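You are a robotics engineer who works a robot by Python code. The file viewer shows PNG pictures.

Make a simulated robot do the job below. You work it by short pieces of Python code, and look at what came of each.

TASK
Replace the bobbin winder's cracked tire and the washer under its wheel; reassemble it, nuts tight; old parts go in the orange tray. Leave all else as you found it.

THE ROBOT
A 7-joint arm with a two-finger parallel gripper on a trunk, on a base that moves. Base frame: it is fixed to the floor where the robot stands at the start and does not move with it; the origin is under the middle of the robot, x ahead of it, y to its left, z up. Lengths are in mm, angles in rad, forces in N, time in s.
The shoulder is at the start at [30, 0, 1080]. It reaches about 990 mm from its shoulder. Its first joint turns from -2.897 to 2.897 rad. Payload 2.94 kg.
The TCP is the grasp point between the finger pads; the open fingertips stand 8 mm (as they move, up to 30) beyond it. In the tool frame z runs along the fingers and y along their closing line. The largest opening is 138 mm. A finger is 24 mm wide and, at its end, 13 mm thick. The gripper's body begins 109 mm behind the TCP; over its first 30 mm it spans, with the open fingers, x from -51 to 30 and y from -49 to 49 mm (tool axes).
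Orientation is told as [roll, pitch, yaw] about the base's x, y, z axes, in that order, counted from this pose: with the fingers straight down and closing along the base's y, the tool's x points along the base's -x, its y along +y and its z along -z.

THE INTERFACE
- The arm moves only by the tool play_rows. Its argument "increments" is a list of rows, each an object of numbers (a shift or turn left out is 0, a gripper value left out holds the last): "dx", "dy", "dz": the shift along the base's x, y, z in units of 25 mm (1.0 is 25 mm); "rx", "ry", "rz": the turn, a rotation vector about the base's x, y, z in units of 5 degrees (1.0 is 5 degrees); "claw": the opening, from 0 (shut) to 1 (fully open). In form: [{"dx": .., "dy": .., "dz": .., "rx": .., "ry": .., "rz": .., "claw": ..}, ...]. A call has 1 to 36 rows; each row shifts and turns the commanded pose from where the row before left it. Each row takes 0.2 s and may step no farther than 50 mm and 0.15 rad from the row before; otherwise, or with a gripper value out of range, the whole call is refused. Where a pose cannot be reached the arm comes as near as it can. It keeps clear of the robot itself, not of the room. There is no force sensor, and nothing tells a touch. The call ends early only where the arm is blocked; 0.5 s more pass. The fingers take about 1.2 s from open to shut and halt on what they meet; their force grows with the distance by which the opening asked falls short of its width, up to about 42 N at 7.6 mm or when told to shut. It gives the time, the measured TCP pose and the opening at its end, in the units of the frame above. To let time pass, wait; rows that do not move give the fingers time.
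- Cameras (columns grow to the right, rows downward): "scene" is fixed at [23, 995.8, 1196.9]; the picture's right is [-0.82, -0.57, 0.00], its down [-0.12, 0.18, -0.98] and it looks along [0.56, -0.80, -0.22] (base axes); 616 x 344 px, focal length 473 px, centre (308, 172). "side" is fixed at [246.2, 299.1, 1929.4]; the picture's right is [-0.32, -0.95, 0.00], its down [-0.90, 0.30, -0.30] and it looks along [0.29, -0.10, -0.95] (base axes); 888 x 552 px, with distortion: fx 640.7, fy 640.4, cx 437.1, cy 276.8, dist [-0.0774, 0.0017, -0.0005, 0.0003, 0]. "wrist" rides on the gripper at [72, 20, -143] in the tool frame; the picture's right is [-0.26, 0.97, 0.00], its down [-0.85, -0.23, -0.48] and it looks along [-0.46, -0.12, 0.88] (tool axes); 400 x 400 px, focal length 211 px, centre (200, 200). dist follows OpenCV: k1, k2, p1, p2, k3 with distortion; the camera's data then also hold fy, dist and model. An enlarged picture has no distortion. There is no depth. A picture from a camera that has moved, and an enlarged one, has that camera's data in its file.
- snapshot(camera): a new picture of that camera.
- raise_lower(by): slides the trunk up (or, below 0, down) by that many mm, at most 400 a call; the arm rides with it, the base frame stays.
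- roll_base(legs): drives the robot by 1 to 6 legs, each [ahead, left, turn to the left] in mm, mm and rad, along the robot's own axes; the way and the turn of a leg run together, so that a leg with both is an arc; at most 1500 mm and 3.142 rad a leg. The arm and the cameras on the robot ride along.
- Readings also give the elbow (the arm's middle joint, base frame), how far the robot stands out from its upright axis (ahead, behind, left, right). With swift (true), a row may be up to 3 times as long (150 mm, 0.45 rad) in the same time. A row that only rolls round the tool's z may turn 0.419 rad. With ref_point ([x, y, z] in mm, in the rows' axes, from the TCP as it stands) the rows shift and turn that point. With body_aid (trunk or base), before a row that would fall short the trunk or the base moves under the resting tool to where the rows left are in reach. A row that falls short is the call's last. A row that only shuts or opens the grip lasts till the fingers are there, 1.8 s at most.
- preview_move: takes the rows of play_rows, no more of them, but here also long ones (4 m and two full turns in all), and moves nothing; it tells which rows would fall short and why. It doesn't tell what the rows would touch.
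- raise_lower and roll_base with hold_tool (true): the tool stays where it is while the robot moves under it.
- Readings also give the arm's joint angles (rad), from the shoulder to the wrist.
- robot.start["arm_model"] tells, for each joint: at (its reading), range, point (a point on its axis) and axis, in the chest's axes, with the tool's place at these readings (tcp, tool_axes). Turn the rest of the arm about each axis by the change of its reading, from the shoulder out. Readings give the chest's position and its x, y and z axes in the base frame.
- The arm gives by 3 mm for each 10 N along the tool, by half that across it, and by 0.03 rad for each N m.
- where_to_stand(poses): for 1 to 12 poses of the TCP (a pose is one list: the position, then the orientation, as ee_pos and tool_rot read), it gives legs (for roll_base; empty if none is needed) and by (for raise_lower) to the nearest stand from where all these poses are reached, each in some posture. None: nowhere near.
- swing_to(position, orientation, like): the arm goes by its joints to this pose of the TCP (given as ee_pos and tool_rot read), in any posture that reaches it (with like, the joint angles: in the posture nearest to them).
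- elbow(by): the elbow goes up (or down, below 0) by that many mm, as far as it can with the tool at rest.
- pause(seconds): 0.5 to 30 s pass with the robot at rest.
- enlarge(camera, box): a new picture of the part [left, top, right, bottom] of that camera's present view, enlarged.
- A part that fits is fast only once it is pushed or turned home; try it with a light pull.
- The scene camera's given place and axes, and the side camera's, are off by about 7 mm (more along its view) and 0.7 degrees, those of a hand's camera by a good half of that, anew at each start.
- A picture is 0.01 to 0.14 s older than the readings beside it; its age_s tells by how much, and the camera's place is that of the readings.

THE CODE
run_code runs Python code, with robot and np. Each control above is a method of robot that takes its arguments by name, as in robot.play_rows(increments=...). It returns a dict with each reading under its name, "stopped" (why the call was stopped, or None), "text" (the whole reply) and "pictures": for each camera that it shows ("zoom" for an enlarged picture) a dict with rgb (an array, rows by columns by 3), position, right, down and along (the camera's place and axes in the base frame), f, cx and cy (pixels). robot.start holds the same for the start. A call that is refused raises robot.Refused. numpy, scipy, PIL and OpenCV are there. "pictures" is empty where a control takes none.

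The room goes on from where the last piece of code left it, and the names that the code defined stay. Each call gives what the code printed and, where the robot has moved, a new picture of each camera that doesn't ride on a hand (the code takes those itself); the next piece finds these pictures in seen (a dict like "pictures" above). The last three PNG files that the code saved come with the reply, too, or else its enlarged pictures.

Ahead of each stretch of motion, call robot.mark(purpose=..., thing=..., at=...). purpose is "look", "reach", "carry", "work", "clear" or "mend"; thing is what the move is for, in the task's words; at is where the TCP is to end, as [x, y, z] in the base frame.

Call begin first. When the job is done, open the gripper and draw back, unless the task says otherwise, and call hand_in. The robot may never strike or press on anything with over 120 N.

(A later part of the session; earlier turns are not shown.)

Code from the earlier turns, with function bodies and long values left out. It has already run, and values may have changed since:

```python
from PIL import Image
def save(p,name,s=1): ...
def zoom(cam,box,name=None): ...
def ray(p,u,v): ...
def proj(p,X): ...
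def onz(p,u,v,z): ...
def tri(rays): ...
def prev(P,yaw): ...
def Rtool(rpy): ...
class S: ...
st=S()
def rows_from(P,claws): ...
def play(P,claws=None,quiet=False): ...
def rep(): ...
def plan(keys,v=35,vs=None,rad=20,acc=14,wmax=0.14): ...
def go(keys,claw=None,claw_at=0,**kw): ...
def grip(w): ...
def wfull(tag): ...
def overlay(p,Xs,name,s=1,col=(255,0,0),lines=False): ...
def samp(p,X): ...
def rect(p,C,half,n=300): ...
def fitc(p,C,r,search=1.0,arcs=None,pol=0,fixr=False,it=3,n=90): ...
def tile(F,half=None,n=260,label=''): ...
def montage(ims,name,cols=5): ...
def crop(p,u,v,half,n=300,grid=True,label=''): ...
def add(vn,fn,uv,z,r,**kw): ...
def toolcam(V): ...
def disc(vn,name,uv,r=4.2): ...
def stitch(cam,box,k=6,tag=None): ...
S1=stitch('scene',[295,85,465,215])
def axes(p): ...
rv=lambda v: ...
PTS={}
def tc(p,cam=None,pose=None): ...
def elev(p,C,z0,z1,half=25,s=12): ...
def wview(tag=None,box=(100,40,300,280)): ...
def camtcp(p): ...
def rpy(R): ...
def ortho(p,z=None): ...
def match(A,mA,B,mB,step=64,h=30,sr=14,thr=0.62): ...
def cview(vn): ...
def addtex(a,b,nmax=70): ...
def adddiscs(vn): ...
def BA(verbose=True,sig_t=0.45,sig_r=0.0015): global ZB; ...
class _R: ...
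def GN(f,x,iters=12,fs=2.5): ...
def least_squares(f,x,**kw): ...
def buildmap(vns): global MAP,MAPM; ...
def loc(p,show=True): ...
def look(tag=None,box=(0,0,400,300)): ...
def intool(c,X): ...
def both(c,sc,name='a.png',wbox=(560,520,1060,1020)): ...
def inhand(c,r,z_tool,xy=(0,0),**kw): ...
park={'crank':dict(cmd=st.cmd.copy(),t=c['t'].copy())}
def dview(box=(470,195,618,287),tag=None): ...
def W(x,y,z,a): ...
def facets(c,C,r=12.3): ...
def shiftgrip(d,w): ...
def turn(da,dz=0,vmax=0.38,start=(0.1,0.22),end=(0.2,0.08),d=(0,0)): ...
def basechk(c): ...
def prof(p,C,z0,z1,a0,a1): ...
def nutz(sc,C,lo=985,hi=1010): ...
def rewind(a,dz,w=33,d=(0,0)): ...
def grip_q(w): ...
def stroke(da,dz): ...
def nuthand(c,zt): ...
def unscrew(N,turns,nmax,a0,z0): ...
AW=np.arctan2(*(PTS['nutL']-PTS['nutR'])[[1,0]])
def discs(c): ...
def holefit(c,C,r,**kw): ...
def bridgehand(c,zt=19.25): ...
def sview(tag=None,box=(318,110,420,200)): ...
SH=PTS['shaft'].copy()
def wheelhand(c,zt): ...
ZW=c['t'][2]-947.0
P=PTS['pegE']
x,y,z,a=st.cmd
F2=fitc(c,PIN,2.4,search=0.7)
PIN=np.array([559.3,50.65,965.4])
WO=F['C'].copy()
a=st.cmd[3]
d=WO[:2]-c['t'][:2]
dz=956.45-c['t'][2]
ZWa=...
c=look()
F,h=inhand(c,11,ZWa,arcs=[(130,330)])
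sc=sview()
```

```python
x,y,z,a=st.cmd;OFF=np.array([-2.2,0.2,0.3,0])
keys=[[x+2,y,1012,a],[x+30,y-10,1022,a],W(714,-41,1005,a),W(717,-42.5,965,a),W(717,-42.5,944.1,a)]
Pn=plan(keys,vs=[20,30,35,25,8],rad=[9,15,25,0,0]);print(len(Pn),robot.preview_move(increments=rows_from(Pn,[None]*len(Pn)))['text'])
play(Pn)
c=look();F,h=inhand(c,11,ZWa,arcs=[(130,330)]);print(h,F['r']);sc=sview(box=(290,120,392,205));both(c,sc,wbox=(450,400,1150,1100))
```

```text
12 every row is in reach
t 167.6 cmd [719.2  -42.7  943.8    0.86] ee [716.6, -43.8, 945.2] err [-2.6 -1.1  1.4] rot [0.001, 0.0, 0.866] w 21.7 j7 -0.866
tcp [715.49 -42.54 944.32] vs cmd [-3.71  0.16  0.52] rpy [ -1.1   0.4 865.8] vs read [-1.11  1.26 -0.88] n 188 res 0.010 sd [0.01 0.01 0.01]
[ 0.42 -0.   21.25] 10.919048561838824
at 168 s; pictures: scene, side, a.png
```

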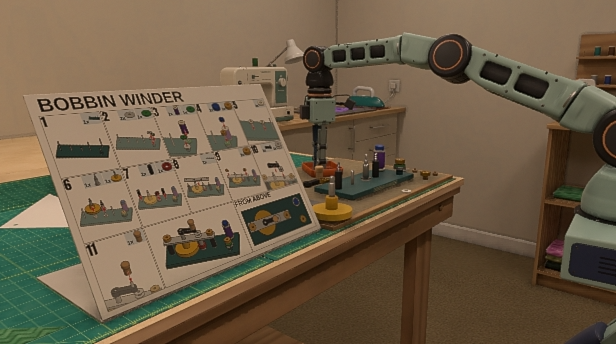

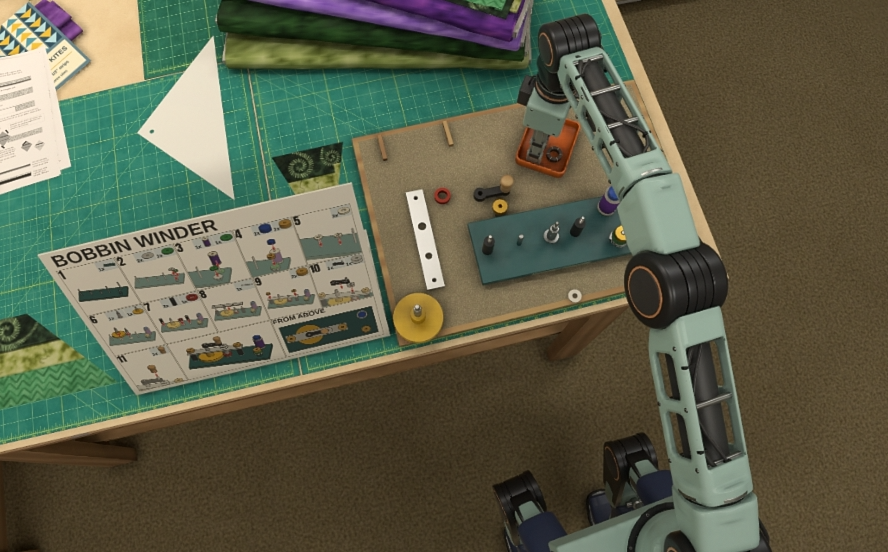

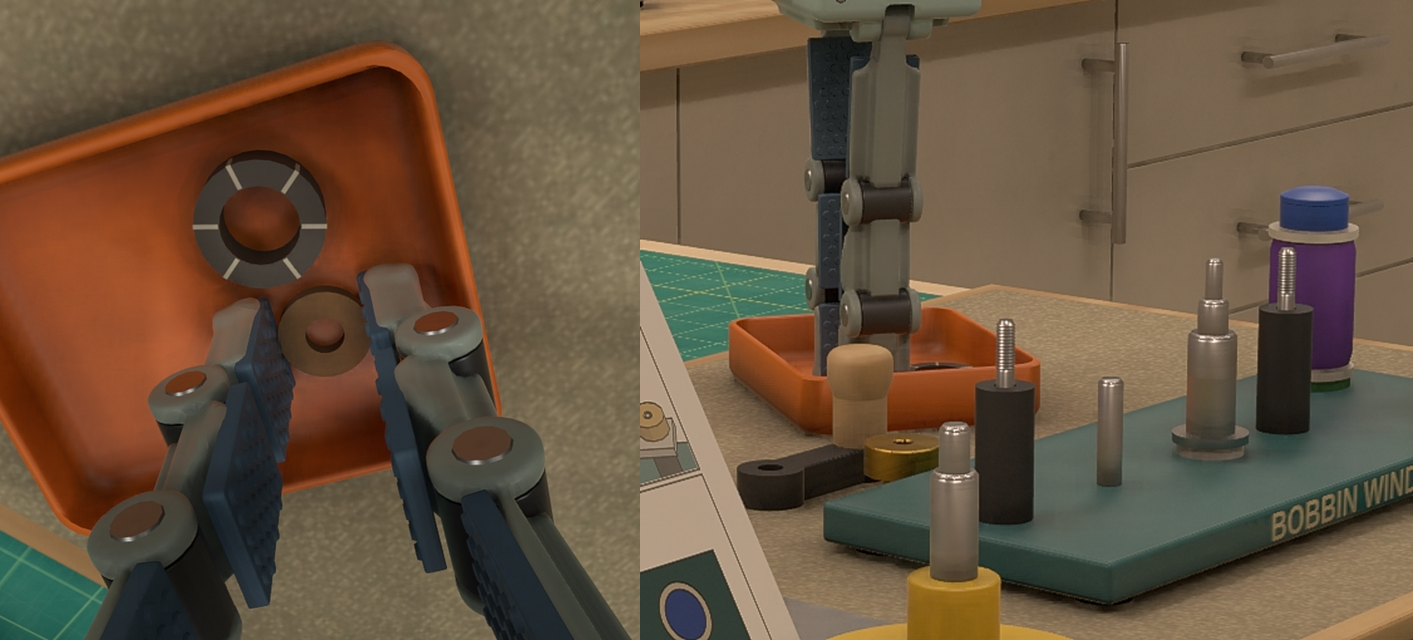

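```python
robot.mark(purpose='clear',thing='old washer',at=[716,-43,1000])
grip(28)
WN=PTS['washer'].copy();robot.mark(purpose='reach',thing='new washer',at=[WN[0],WN[1],941])
OFF=np.array([-1.8,-0.1,0.1,0]);x,y,z,a=st.cmd
go([[x,y,975,a],[x-40,y+5,1038,a],W(WN[0]+20,WN[1]-3,1040,a),W(WN[0],WN[1],990,a),W(WN[0],WN[1],962,a),W(WN[0],WN[1],944,a)],vs=[22,35,38,30,20,8],rad=[10,30,22,10,0,0],claw=32,claw_at=0.3)
c=look('V21',(0,0,400,400));F=fitc(c,WN,4.5,search=1.0,pol=1);Fo=fitc(c,WN,11,search=1.0,pol=-1);print(F['C'],F['r'],F['res'],Fo['C'],Fo['r'],intool(c,F['C']),F['C'][:2]-c['t'][:2])
sc=sview(box=(350,140,452,215));both(c,sc)
```

```text
t 168.2 cmd [719.2  -42.7  943.8    0.86] ee [717.2, -43.6, 945.0] err [-2.  -0.9  1.2] rot [-0.002, -0.001, 0.866] w 27.8 j7 -0.866
t 171.8 cmd [450.29  -8.03 943.9    0.86] ee [448.8, -8.6, 943.4] err [-1.49 -0.57 -0.5 ] rot [-0.002, -0.001, 0.866] w 31.1 j7 -0.78
tcp [448.39  -7.96 943.42] vs cmd [-1.9   0.07 -0.48] rpy [ -1.7   0.4 866.2] vs read [-0.41  0.64  0.02] n 70 res 0.008 sd [0.01 0.01 0.02]
[448.55  -8.1  919.41] 4.505983474204266 0.0009463025821024859 [448.54  -8.1  919.41] 10.994330872956777 [-0.01 -0.17 24.02] [ 0.16 -0.14]
at 172 s; pictures: scene, side, a.png
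```

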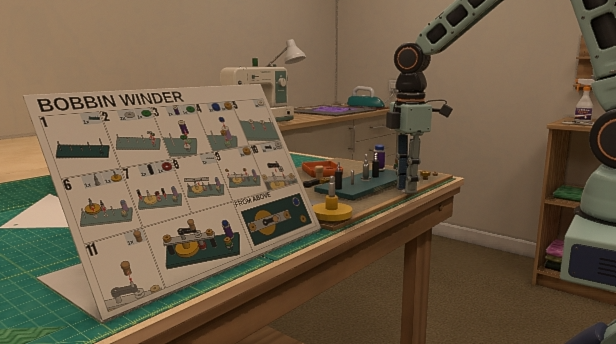

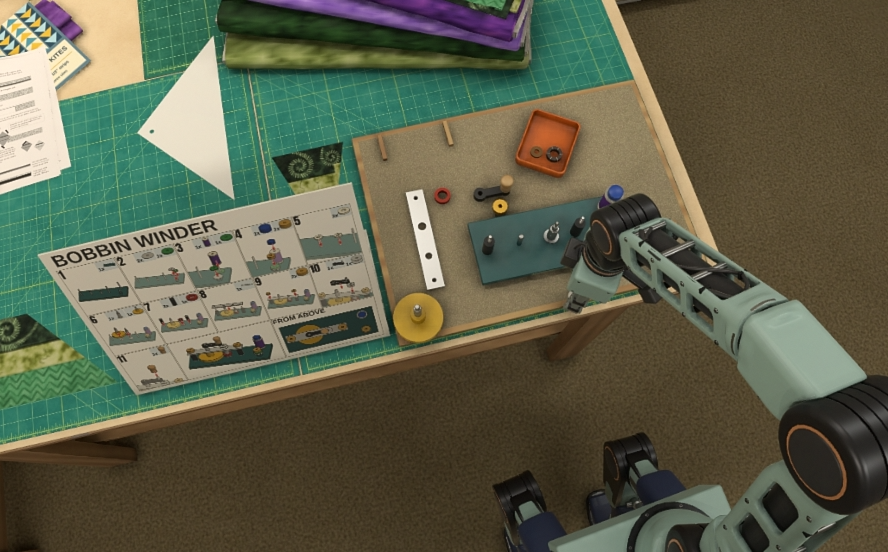

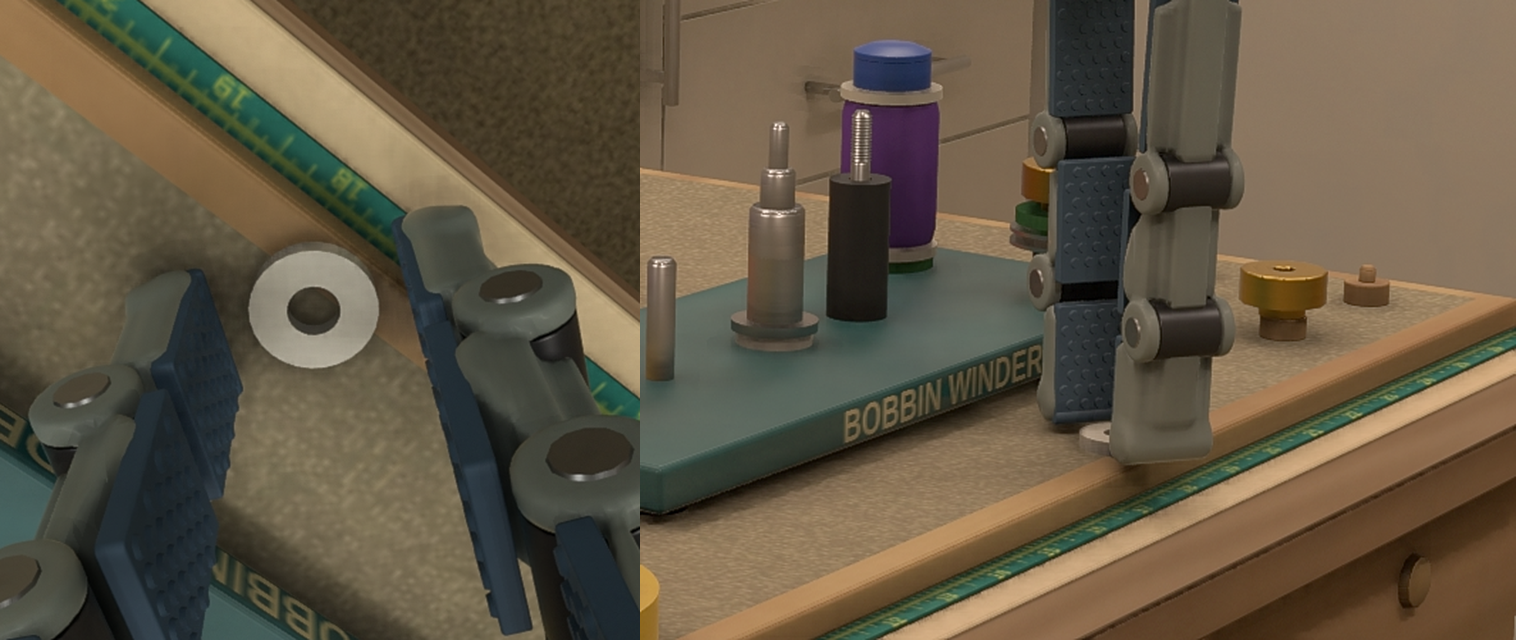

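```python
x,y,z,a=st.cmd
play([[x+.1,y,942.2,a],[x+.1,y,940.8,a],[x+.1,y,940.8,a]],[None,None,17.5])
c=look();ZN=c['t'][2]-919.4
def washhand(c,zt):
    F,h=inhand(c,4.5,zt,pol=1,search=0.9);Fo,ho=inhand(c,11,zt,pol=-1,search=0.9,arcs=[(0,360)]);print('hole',h,'r %.2f e %.2f'%(F['r'],F['res']),'rim',ho,'r %.2f e %.2f'%(Fo['r'],Fo['res']));return F,Fo
F,Fo=washhand(c,ZN);h=intool(c,F['C']);dxy=(c['R']@h)[:2]
assert 20.5<st.last['gripper_width']<23
robot.mark(purpose='carry',thing='new washer',at=[PIN[0],PIN[1],956.5])
OFF=np.array([-2.5,0.1,-0.2,0]);x,y,z,a=st.cmd;T=PIN[:2]-dxy
go([[x,y,962,a],[x+25,y+20,1020,a],W(T[0]-3,T[1],1025,a),W(T[0],T[1],1003,a),W(T[0],T[1],993,a)],vs=[14,30,30,16,6],rad=[8,30,14,0,0])
c=look();F,Fo=washhand(c,ZN);print(F['C'][:2]-PIN[:2]);sc=sview();both(c,sc)
```

```text
t 172.7 cmd [450.39  -8.03 940.8    0.86] ee [448.7, -8.6, 941.2] err [-1.69 -0.57  0.4 ] rot [-0.002, -0.001, 0.866] w 21.5 j7 -0.778
tcp [448.42  -7.91 940.46] vs cmd [-1.98  0.12 -0.34] rpy [ -1.7  -0.2 866.4] vs read [-0.28  0.69 -0.74] n 37 res 0.014 sd [0.01 0.02 0.03]
hole [-0.11  0.05 21.06] r 4.55 e 0.05 rim [-0.17 -0.19 21.06] r 11.02 e 0.07
t 175.2 cmd [561.73  50.45 993.2    0.86] ee [560.3, 50.5, 993.9] err [-1.43  0.05  0.7 ] rot [-0.002, -0.001, 0.866] w 21.5 j7 -0.641
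tcp [559.49  51.31 993.12] vs cmd [-2.25  0.85 -0.08] rpy [ -1.8   0.2 866.4] vs read [-0.81  0.81 -0.78] n 211 res 0.009 sd [0.01 0.01 0.01]
hole [-0.07 -0.04 21.06] r 4.58 e 0.04 rim [-0.18 -0.22 21.06] r 10.99 e 0.08
[0.29 0.66]
at 175 s; pictures: scene, side, a.png
```

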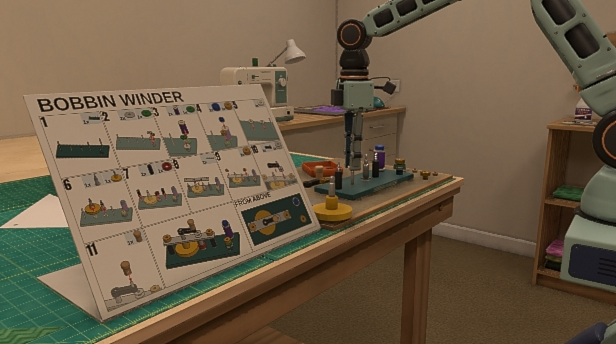

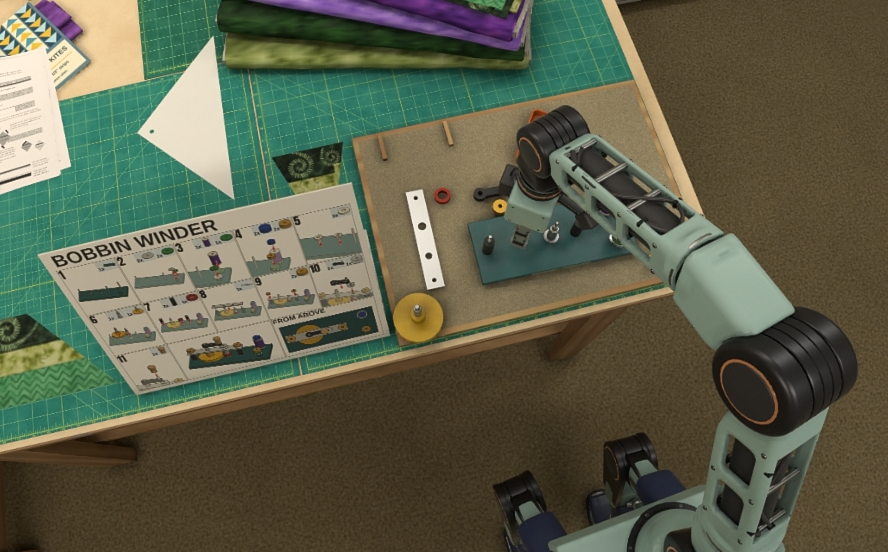

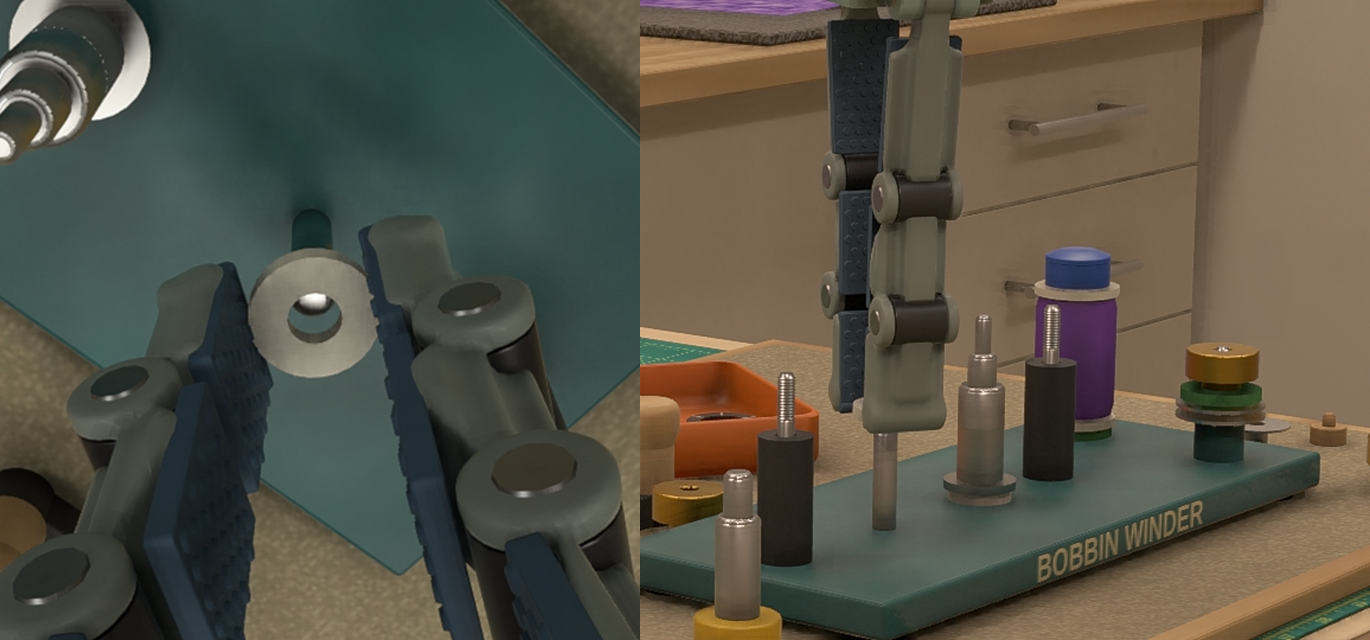

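```python
x,y,z,a=st.cmd;x-=0.2;y-=0.4
play([[x,y,z-1,a],[x,y,z-2,a]])
c=look();F,Fo=washhand(c,ZN);d=PIN[:2]-F['C'][:2];print(d)
if np.abs(d).max()<0.9:
    x+=d[0]*0.8;y+=d[1]*0.8
    play([[x,y,z-3,a],[x,y,z-5,a],[x,y,z-7.5,a],[x,y,z-10,a]])
    c=look();F,Fo=washhand(c,ZN);print(PIN[:2]-F['C'][:2])
sc=sview();both(c,sc)
```

```text
t 176.0 cmd [561.53  50.05 991.2    0.86] ee [559.6, 50.4, 991.5] err [-1.93  0.35  0.3 ] rot [-0.002, -0.001, 0.866] w 21.5 j7 -0.641
tcp [558.84  50.45 990.86] vs cmd [-2.7   0.39 -0.34] rpy [ -1.5   0.3 866.1] vs read [-0.76  0.05 -0.64] n 208 res 0.009 sd [0.01 0.01 0.01]
hole [-0.09 -0.03 21.06] r 4.56 e 0.05 rim [-0.19 -0.22 21.06] r 10.99 e 0.09
[0.36 0.18]
t 177.2 cmd [561.82  50.2  983.2    0.86] ee [560.5, 50.1, 981.4] err [-1.32 -0.1  -1.8 ] rot [-0.002, -0.001, 0.866] w 21.5 j7 -0.639
tcp [559.5   50.51 982.42] vs cmd [-2.32  0.31 -0.78] rpy [ -1.6   1.  866.4] vs read [-1.    0.41  1.02] n 208 res 0.009 sd [0.01 0.01 0.01]
hole [-0.22  0.03 21.06] r 4.64 e 0.06 rim [-0.17 -0.2  21.06] r 11.00 e 0.07
[-0.33  0.  ]
at 177 s; pictures: scene, side, a.png
```

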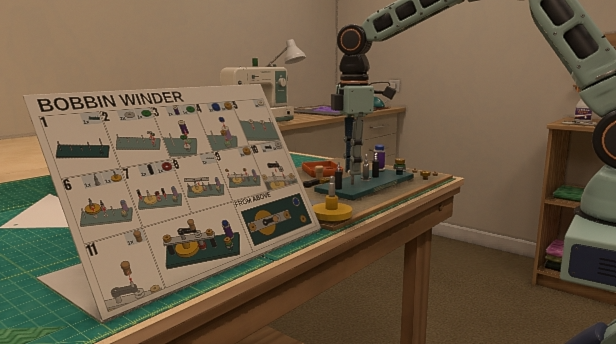

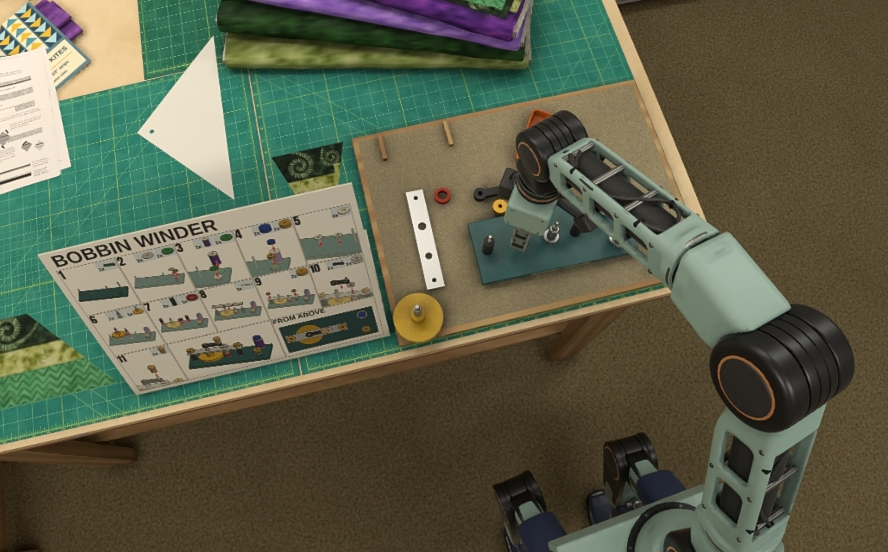

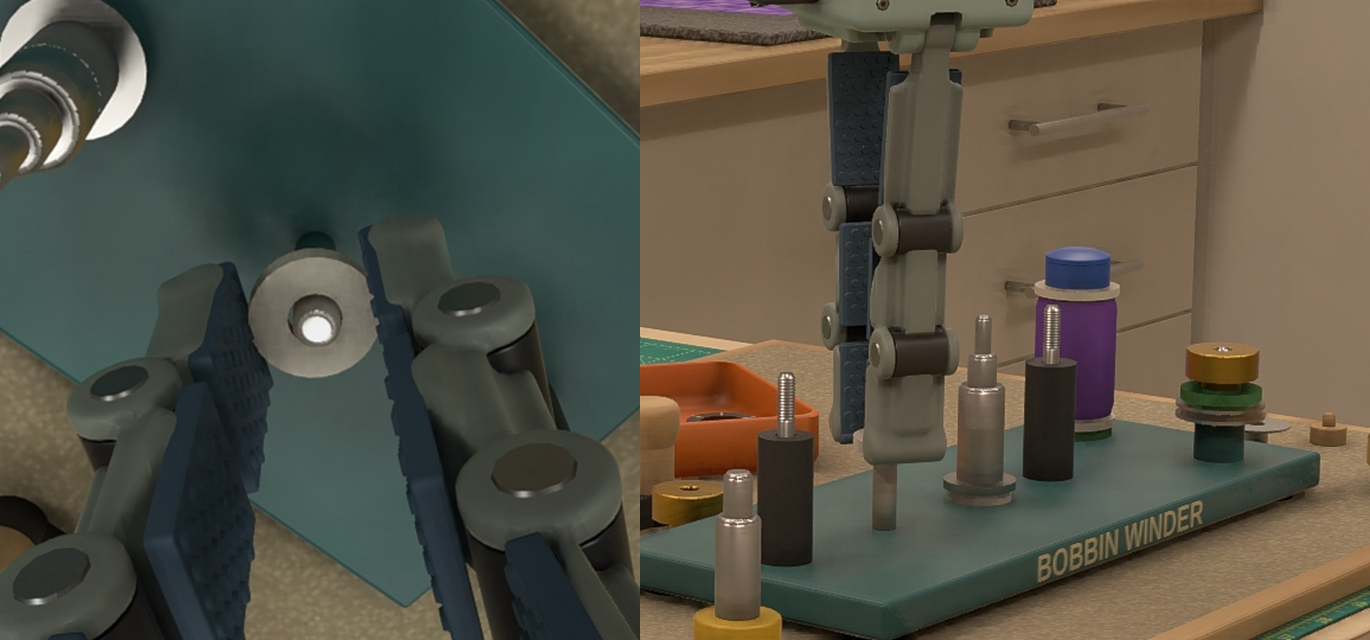

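```python
x,y,z,a=st.cmd
go([[x-0.1,y,962,a],[x-0.1,y,956.4,a]],vs=[7,3],rad=0)
c=look();Fo,ho=inhand(c,11,ZN,arcs=[(130,330)]);print(ho,Fo['r'],Fo['C'])
assert c['t'][2]<957.2
robot.mark(purpose='clear',thing='new washer',at=[PIN[0],PIN[1],1020])
grip(32)
Wc=park['wheel']['C'];robot.mark(purpose='reach',thing='wheel',at=[Wc[0],Wc[1],963])
OFF=np.array([-2.15,0.0,-0.2,0]);x,y,z,a=st.cmd;T=np.array([491.72,248.26])
go([[x,y,998,a],[x-6,y+12,1032,a],W(T[0]+4,T[1]-18,1046,a),W(T[0],T[1],1025,a),W(T[0],T[1],985,a),W(T[0],T[1],963.0,a)],vs=[20,30,38,25,22,10],rad=[0,15,18,8,0,0],claw=36,claw_at=0.4)
c=look();F,F2=wheelhand(c,c['t'][2]-934.3);print(F['C'][:2]-c['t'][:2])
sc=sview();both(c,sc,wbox=(450,400,1150,1100));d=dview();montage([elev(sc,PIN,925,970,20,12),Image.fromarray(rect(d,[PIN[0],PIN[1],935.2],25,540))],'b.png')
```

```text
t 178.6 cmd [561.72  50.2  956.4    0.86] ee [559.2, 50.2, 958.2] err [-2.52  0.    1.8 ] rot [-0.002, -0.001, 0.866] w 21.5 j7 -0.63
tcp [559.54  50.5  956.97] vs cmd [-2.19  0.31  0.57] rpy [ -1.9  -0.1 866. ] vs read [ 0.34  0.3  -1.23] n 172 res 0.009 sd [0.01 0.01 0.01]
[-0.12  0.18 21.06] 11.091329300234031 [559.51  50.69 935.92]
t 179.1 cmd [561.72  50.2  956.4    0.86] ee [559.2, 50.0, 958.3] err [-2.52 -0.2   1.9 ] rot [-0.002, -0.001, 0.866] w 31.4 j7 -0.63
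t 182.6 cmd [493.87 248.26 963.2    0.86] ee [491.2, 248.4, 964.1] err [-2.67  0.14  0.9 ] rot [0.001, 0.001, 0.865] w 35.4 j7 -0.19
tcp [490.52 248.45 963.14] vs cmd [-3.35  0.19 -0.06] rpy [  1.1   1.2 864.6] vs read [-0.68  0.05 -0.96] n 117 res 0.011 sd [0.01 0.01 0.03]
rim [491.79 248.32 934.3 ] r 39.98 [-0.76 -1.09 28.84] tip [491.63 248.23 998.5 ] r 2.34 [ -0.51  -0.95 -35.36]
[ 1.27 -0.14]
at 183 s; pictures: scene, side, a.png, b.png
```

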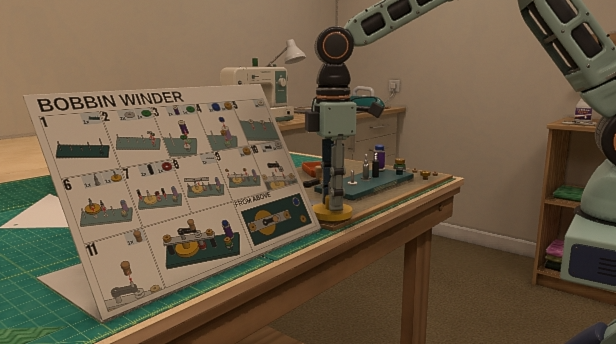

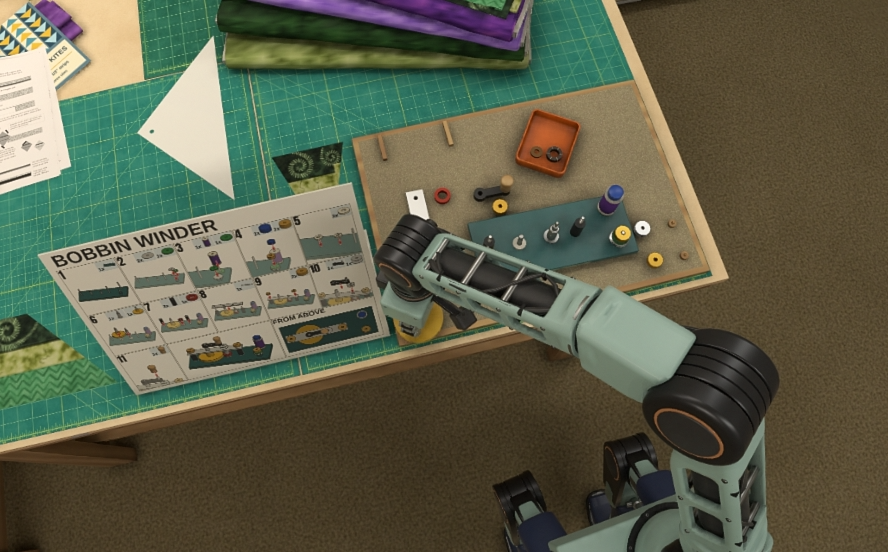

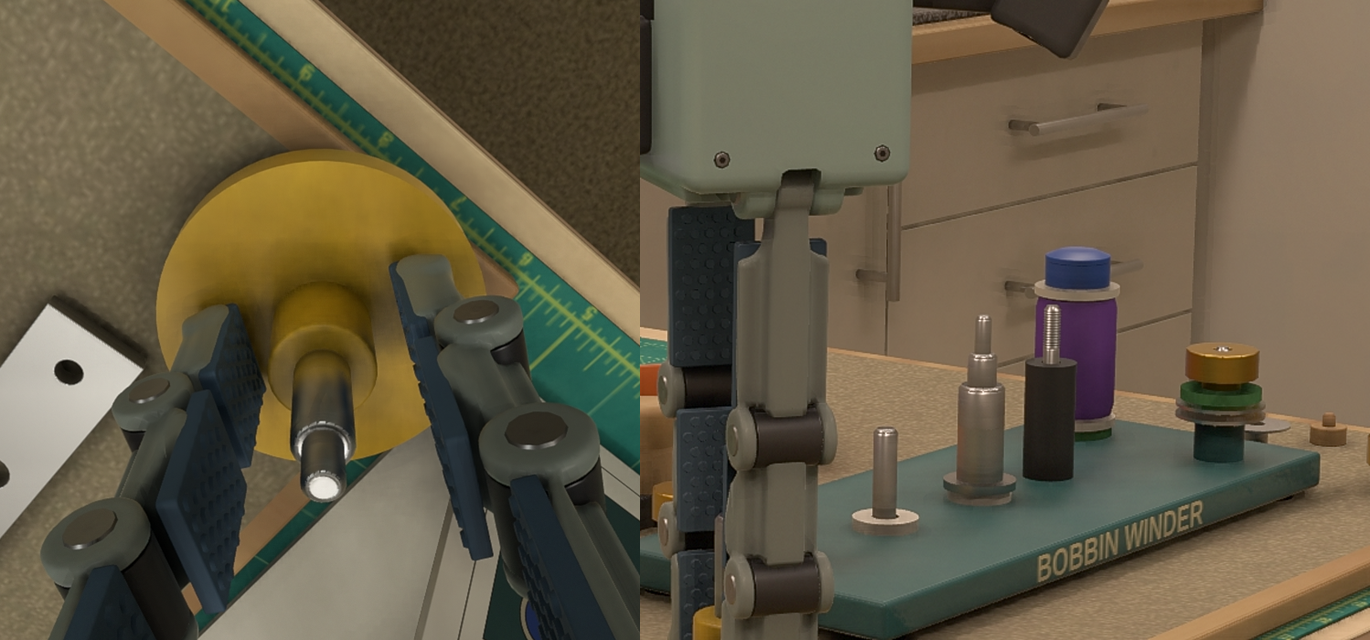

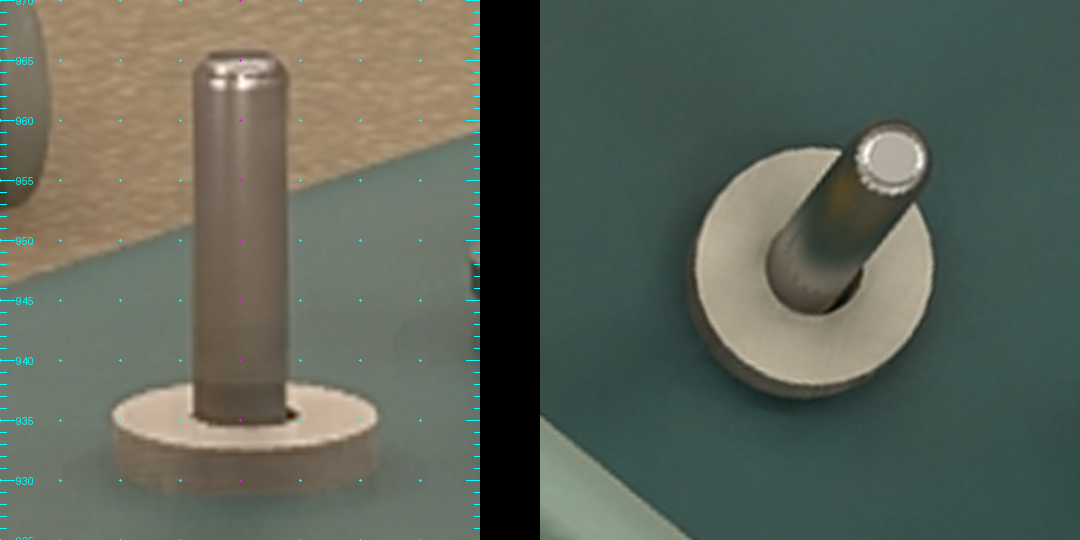

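```python
shiftgrip([0.8,-0.05,0],0)
c=look();ZW=c['t'][2]-934.3;F,F2=wheelhand(c,ZW);h=intool(c,F['C']);dxy=(c['R']@h)[:2]
robot.mark(purpose='carry',thing='wheel',at=[PIN[0],PIN[1],976])
OFF=np.array([-2.4,0.25,-0.2,0]);x,y,z,a=st.cmd;T=PIN[:2]-dxy
zh=965.4+2.5+12+ZW
go([[x,y,980,a],[x+4,y-12,1042,a],W(T[0]-3,T[1]+10,1052,a),W(T[0],T[1],1034,a),W(T[0],T[1],zh,a)],vs=[10,30,35,18,7],rad=[0,25,12,0,0])
c=look();F,F2=wheelhand(c,ZW);print(PIN[:2]-F['C'][:2]);sc=sview();both(c,sc,wbox=(450,400,1150,1100))
```

```text
t 183.5 cmd [494.67 248.21 963.2    0.86] ee [493.6, 247.1, 963.9] err [-1.07 -1.11  0.7 ] rot [0.001, -0.001, 0.866] w 23.8 j7 -0.192
tcp [492.21 248.08 963.06] vs cmd [-2.46 -0.13 -0.14] rpy [  0.3   0.2 864.8] vs read [-1.39  0.98 -0.84] n 123 res 0.009 sd [0.01 0.01 0.03]
rim [492.02 247.9  934.3 ] r 39.84 [ 0.25  0.01 28.76] tip [492.24 247.63 998.5 ] r 2.33 [  0.33  -0.3  -35.44]
t 186.9 cmd [ 561.89   50.58 1008.86    0.86] ee [561.1, 50.3, 1008.6] err [-0.79 -0.28 -0.26] rot [0.002, -0.001, 0.866] w 23.8 j7 -0.641
tcp [ 559.75   50.77 1008.41] vs cmd [-2.13  0.19 -0.45] rpy [  1.    0.6 864.9] vs read [-1.35  0.47 -0.19] n 239 res 0.008 sd [0.01 0.01 0.01]
rim [559.56  50.6  979.65] r 39.85 [ 0.24  0.01 28.76] tip [ 559.78   50.32 1043.85] r 2.34 [  0.35  -0.28 -35.44]
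[-0.26  0.05]
at 187 s; pictures: scene, side, a.png
```

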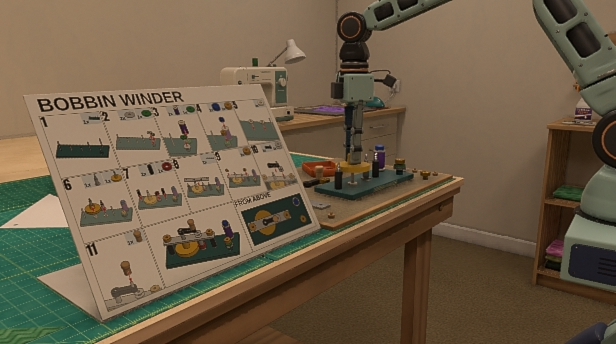

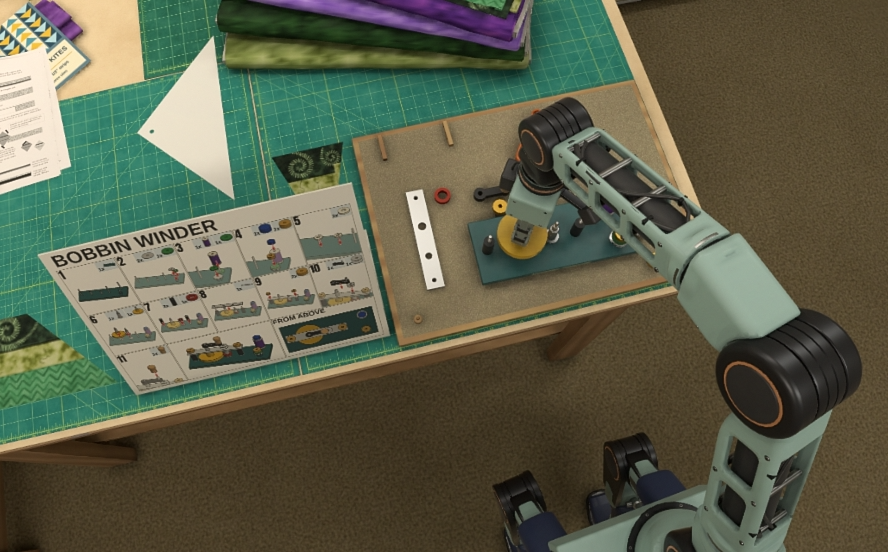

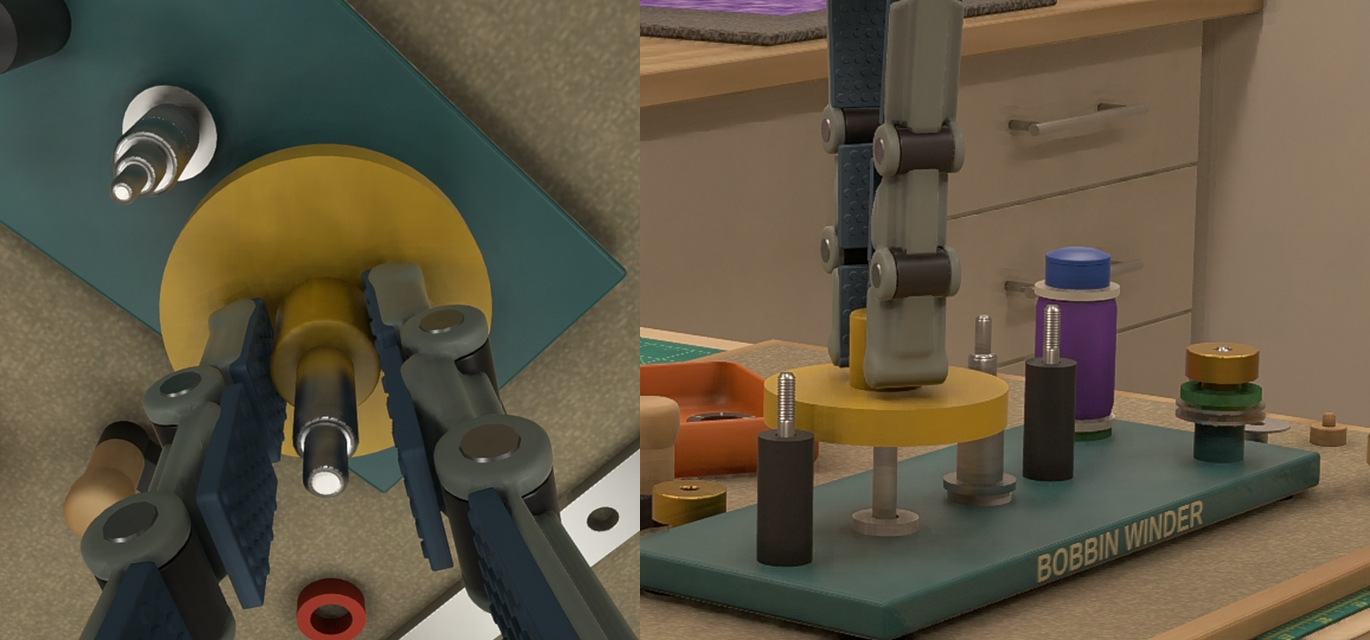

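```python
x,y,z,a=st.cmd;x-=0.3;y-=0.1
play([[x,y,z-1,a],[x,y,z-2.5,a],[x,y,z-4.5,a],[x,y,z-7,a],[x,y,z-9,a]])
c=look();F,F2=wheelhand(c,ZW);print(PIN[:2]-F['C'][:2])
assert c['t'][2]-st.cmd[2]<0.9
go([[x,y,981,a],[x,y,975.6,a]],vs=[7,3],rad=0)
c=look();F,F2=wheelhand(c,ZW);print(PIN[:2]-F['C'][:2]);sc=sview();both(c,sc,wbox=(450,400,1150,1100));elev(sc,PIN,925,965,45,11).save('b.png')
```

```text
t 188.3 cmd [561.59  50.48 999.86   0.86] ee [559.8, 50.3, 999.9] err [-1.79 -0.18  0.04] rot [0.002, -0.001, 0.866] w 23.8 j7 -0.639
tcp [ 559.36   50.55 1000.09] vs cmd [-2.22  0.07  0.22] rpy [  1.4   1.2 864.9] vs read [-0.44  0.25  0.19] n 231 res 0.009 sd [0.01 0.01 0.01]
rim [559.15  50.39 971.32] r 39.86 [ 0.23  0.01 28.76] tip [ 559.42   50.1  1035.52] r 2.34 [  0.35  -0.28 -35.44]
[0.15 0.26]
t 189.5 cmd [561.59  50.48 975.6    0.86] ee [560.3, 50.0, 976.4] err [-1.29 -0.48  0.8 ] rot [0.002, -0.001, 0.866] w 23.8 j7 -0.632
tcp [559.38  50.31 975.94] vs cmd [-2.2  -0.18  0.34] rpy [  1.5   1.  864.8] vs read [-0.92  0.31 -0.46] n 208 res 0.010 sd [0.01 0.01 0.01]
rim [559.17  50.15 947.18] r 39.87 [ 0.23  0.02 28.76] tip [ 559.42   49.86 1011.38] r 2.34 [  0.36  -0.27 -35.44]
[0.13 0.5 ]
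at 189 s; pictures: scene, side, a.png, b.png
```

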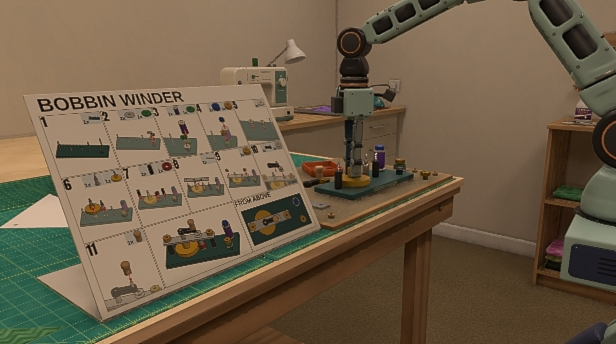

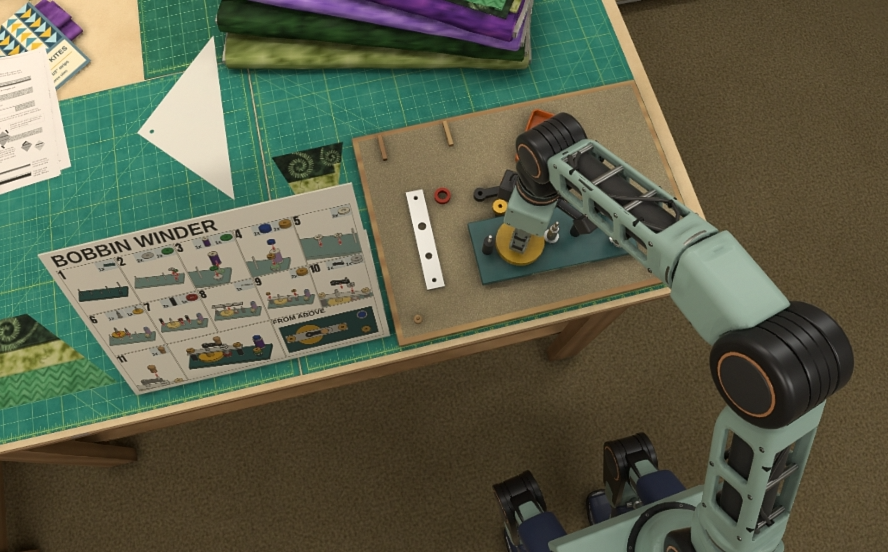

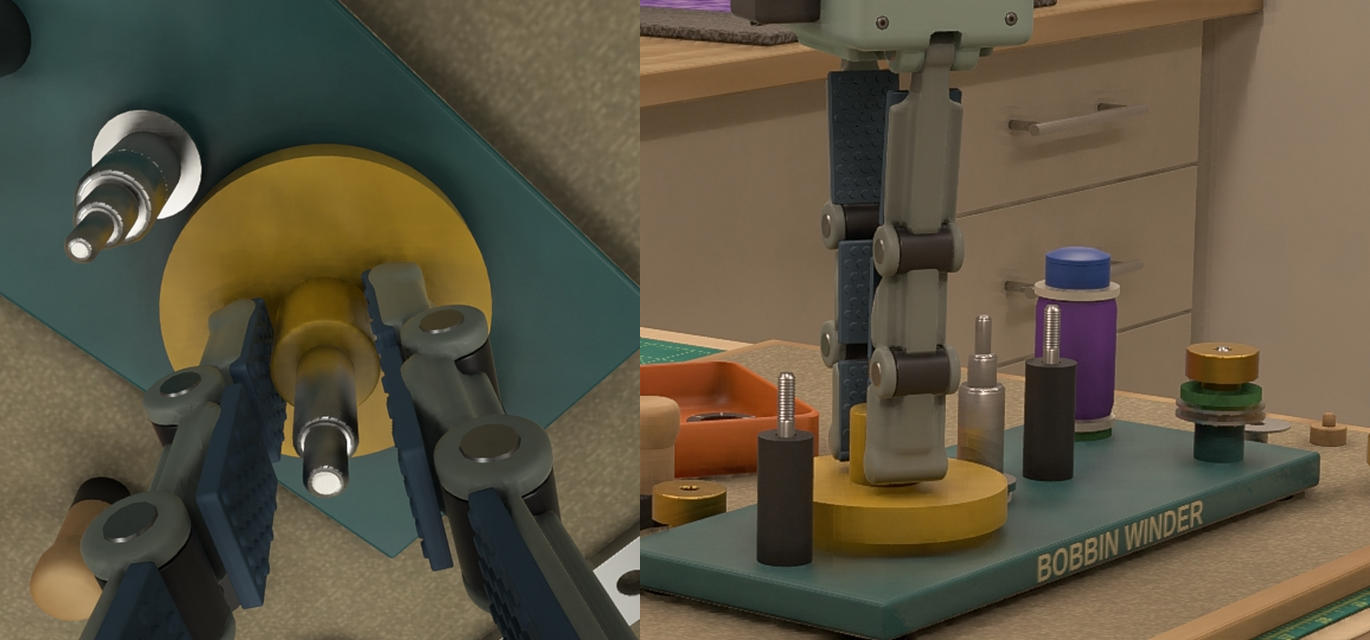

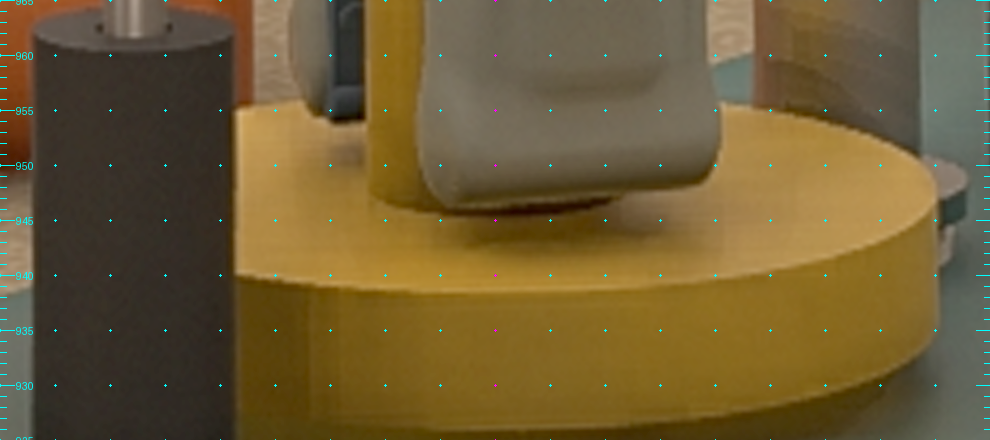

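```python
x,y,z,a=st.cmd
play([[x+0.1,y+0.65,z-0.5,a]])
c=look();F,F2=wheelhand(c,ZW)
robot.mark(purpose='clear',thing='wheel',at=[PIN[0],PIN[1],1045])
grip(38)
c=look();F,F2=wheelhand(c,c['t'][2]-947.0);sc=sview();montage([elev(sc,SH,925,965,45,11),elev(tc(S1),SH,925,965,45,11)],'a.png',1)
```

```text
t 189.9 cmd [561.69  51.13 975.1    0.86] ee [560.2, 50.6, 976.3] err [-1.49 -0.53  1.2 ] rot [0.0, -0.001, 0.865] w 23.8 j7 -0.63
tcp [558.95  50.87 975.96] vs cmd [-2.74 -0.27  0.86] rpy [ -0.4   0.5 864.3] vs read [-1.25  0.27 -0.34] n 203 res 0.009 sd [0.01 0.01 0.01]
rim [558.8   50.71 947.2 ] r 39.90 [ 0.2   0.02 28.76] tip [ 558.94   50.45 1011.4 ] r 2.34 [  0.35  -0.28 -35.44]
t 190.4 cmd [561.69  51.13 975.1    0.86] ee [558.9, 51.5, 975.0] err [-2.79  0.37 -0.1 ] rot [0.0, -0.001, 0.865] w 37.9 j7 -0.628
tcp [558.89  51.16 974.95] vs cmd [-2.8   0.03 -0.15] rpy [ -0.8   0.8 864.6] vs read [-0.01 -0.34 -0.05] n 203 res 0.008 sd [0.01 0.01 0.01]
rim [558.85  51.02 947.  ] r 40.05 [ 0.11 -0.04 27.95] tip [ 558.73   50.95 1011.2 ] r 2.35 [  0.29  -0.04 -36.25]
at 190 s; pictures: scene, side, a.png
```

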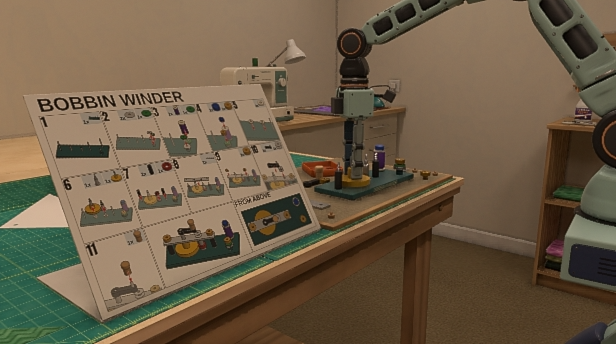

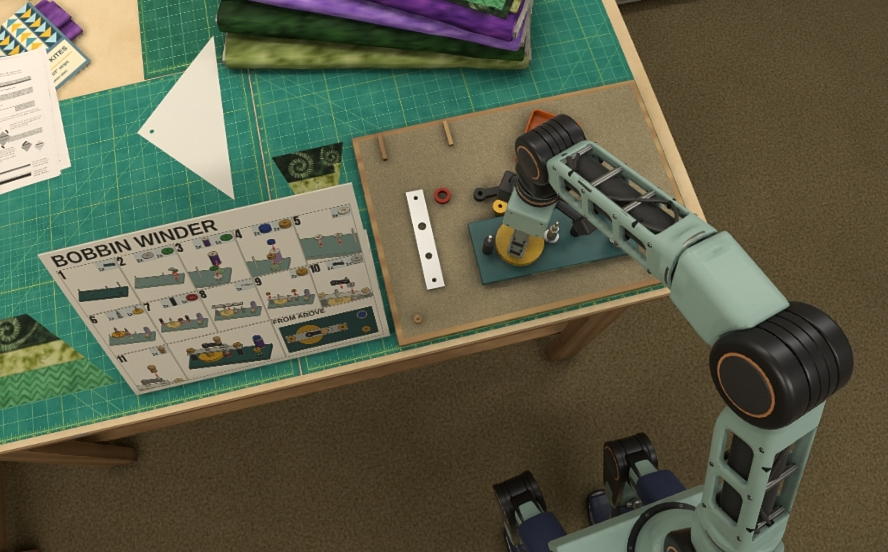

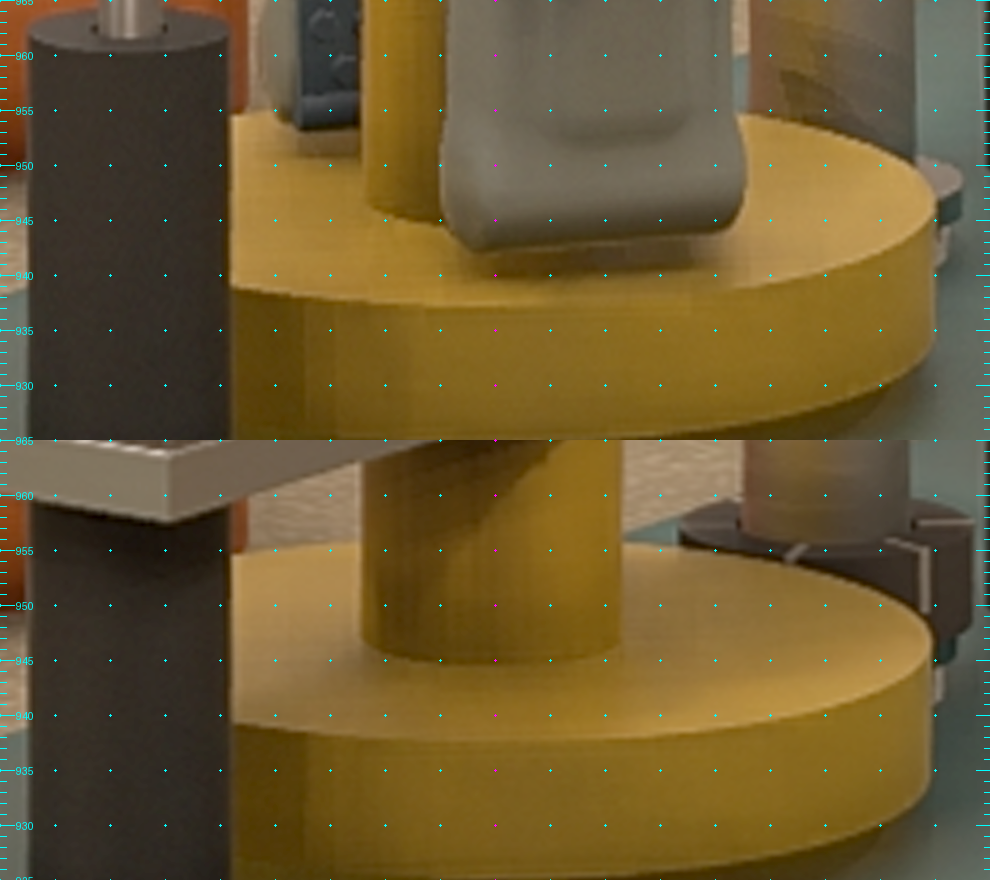

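```python
WH=F['C'].copy();TN=PTS['tire'];robot.mark(purpose='reach',thing='new tire',at=[TN[0],TN[1],941])
OFF=np.array([-2.6,0.0,0.0,0]);x,y,z,a=st.cmd
go([[x,y,1040,a],[x+14,y+9,1054,a+0.08],W(TN[0]-8,TN[1]-6,1020,AW-0.03),W(TN[0],TN[1],975,AW),W(TN[0],TN[1],958,AW),W(TN[0],TN[1],941.2,AW)],vs=[22,28,35,28,18,8],rad=[0,10,25,0,0,0])
c=look('V22');F=fitc(c,TN,8.45,search=1.0,pol=1);Fo=fitc(c,TN,13.95,search=1.0);print(F['C'],F['r'],F['res'],Fo['C'],Fo['r'],intool(c,F['C']),F['C'][:2]-c['t'][:2])
sc=sview();both(c,sc)
```

```text
t 193.6 cmd [689.4  142.17 941.2    1.47] ee [687.9, 141.8, 942.0] err [-1.5  -0.37  0.8 ] rot [-0.002, -0.003, 1.464] w 37.9 j7 -1.124
tcp [686.58 142.17 941.2 ] vs cmd [-2.82 -0.   -0.  ] rpy [  -1.8   -0.1 1464.8] vs read [-1.32  0.37 -0.8 ] n 201 res 0.010 sd [0.01 0.01 0.01]
[686.82 142.14 924.6 ] 8.485275502935771 0.003568125256566285 [686.82 142.12 924.6 ] 13.941464753070756 [ 0.01 -0.21 16.6 ] [ 0.24 -0.03]
at 194 s; pictures: scene, side, a.png
```

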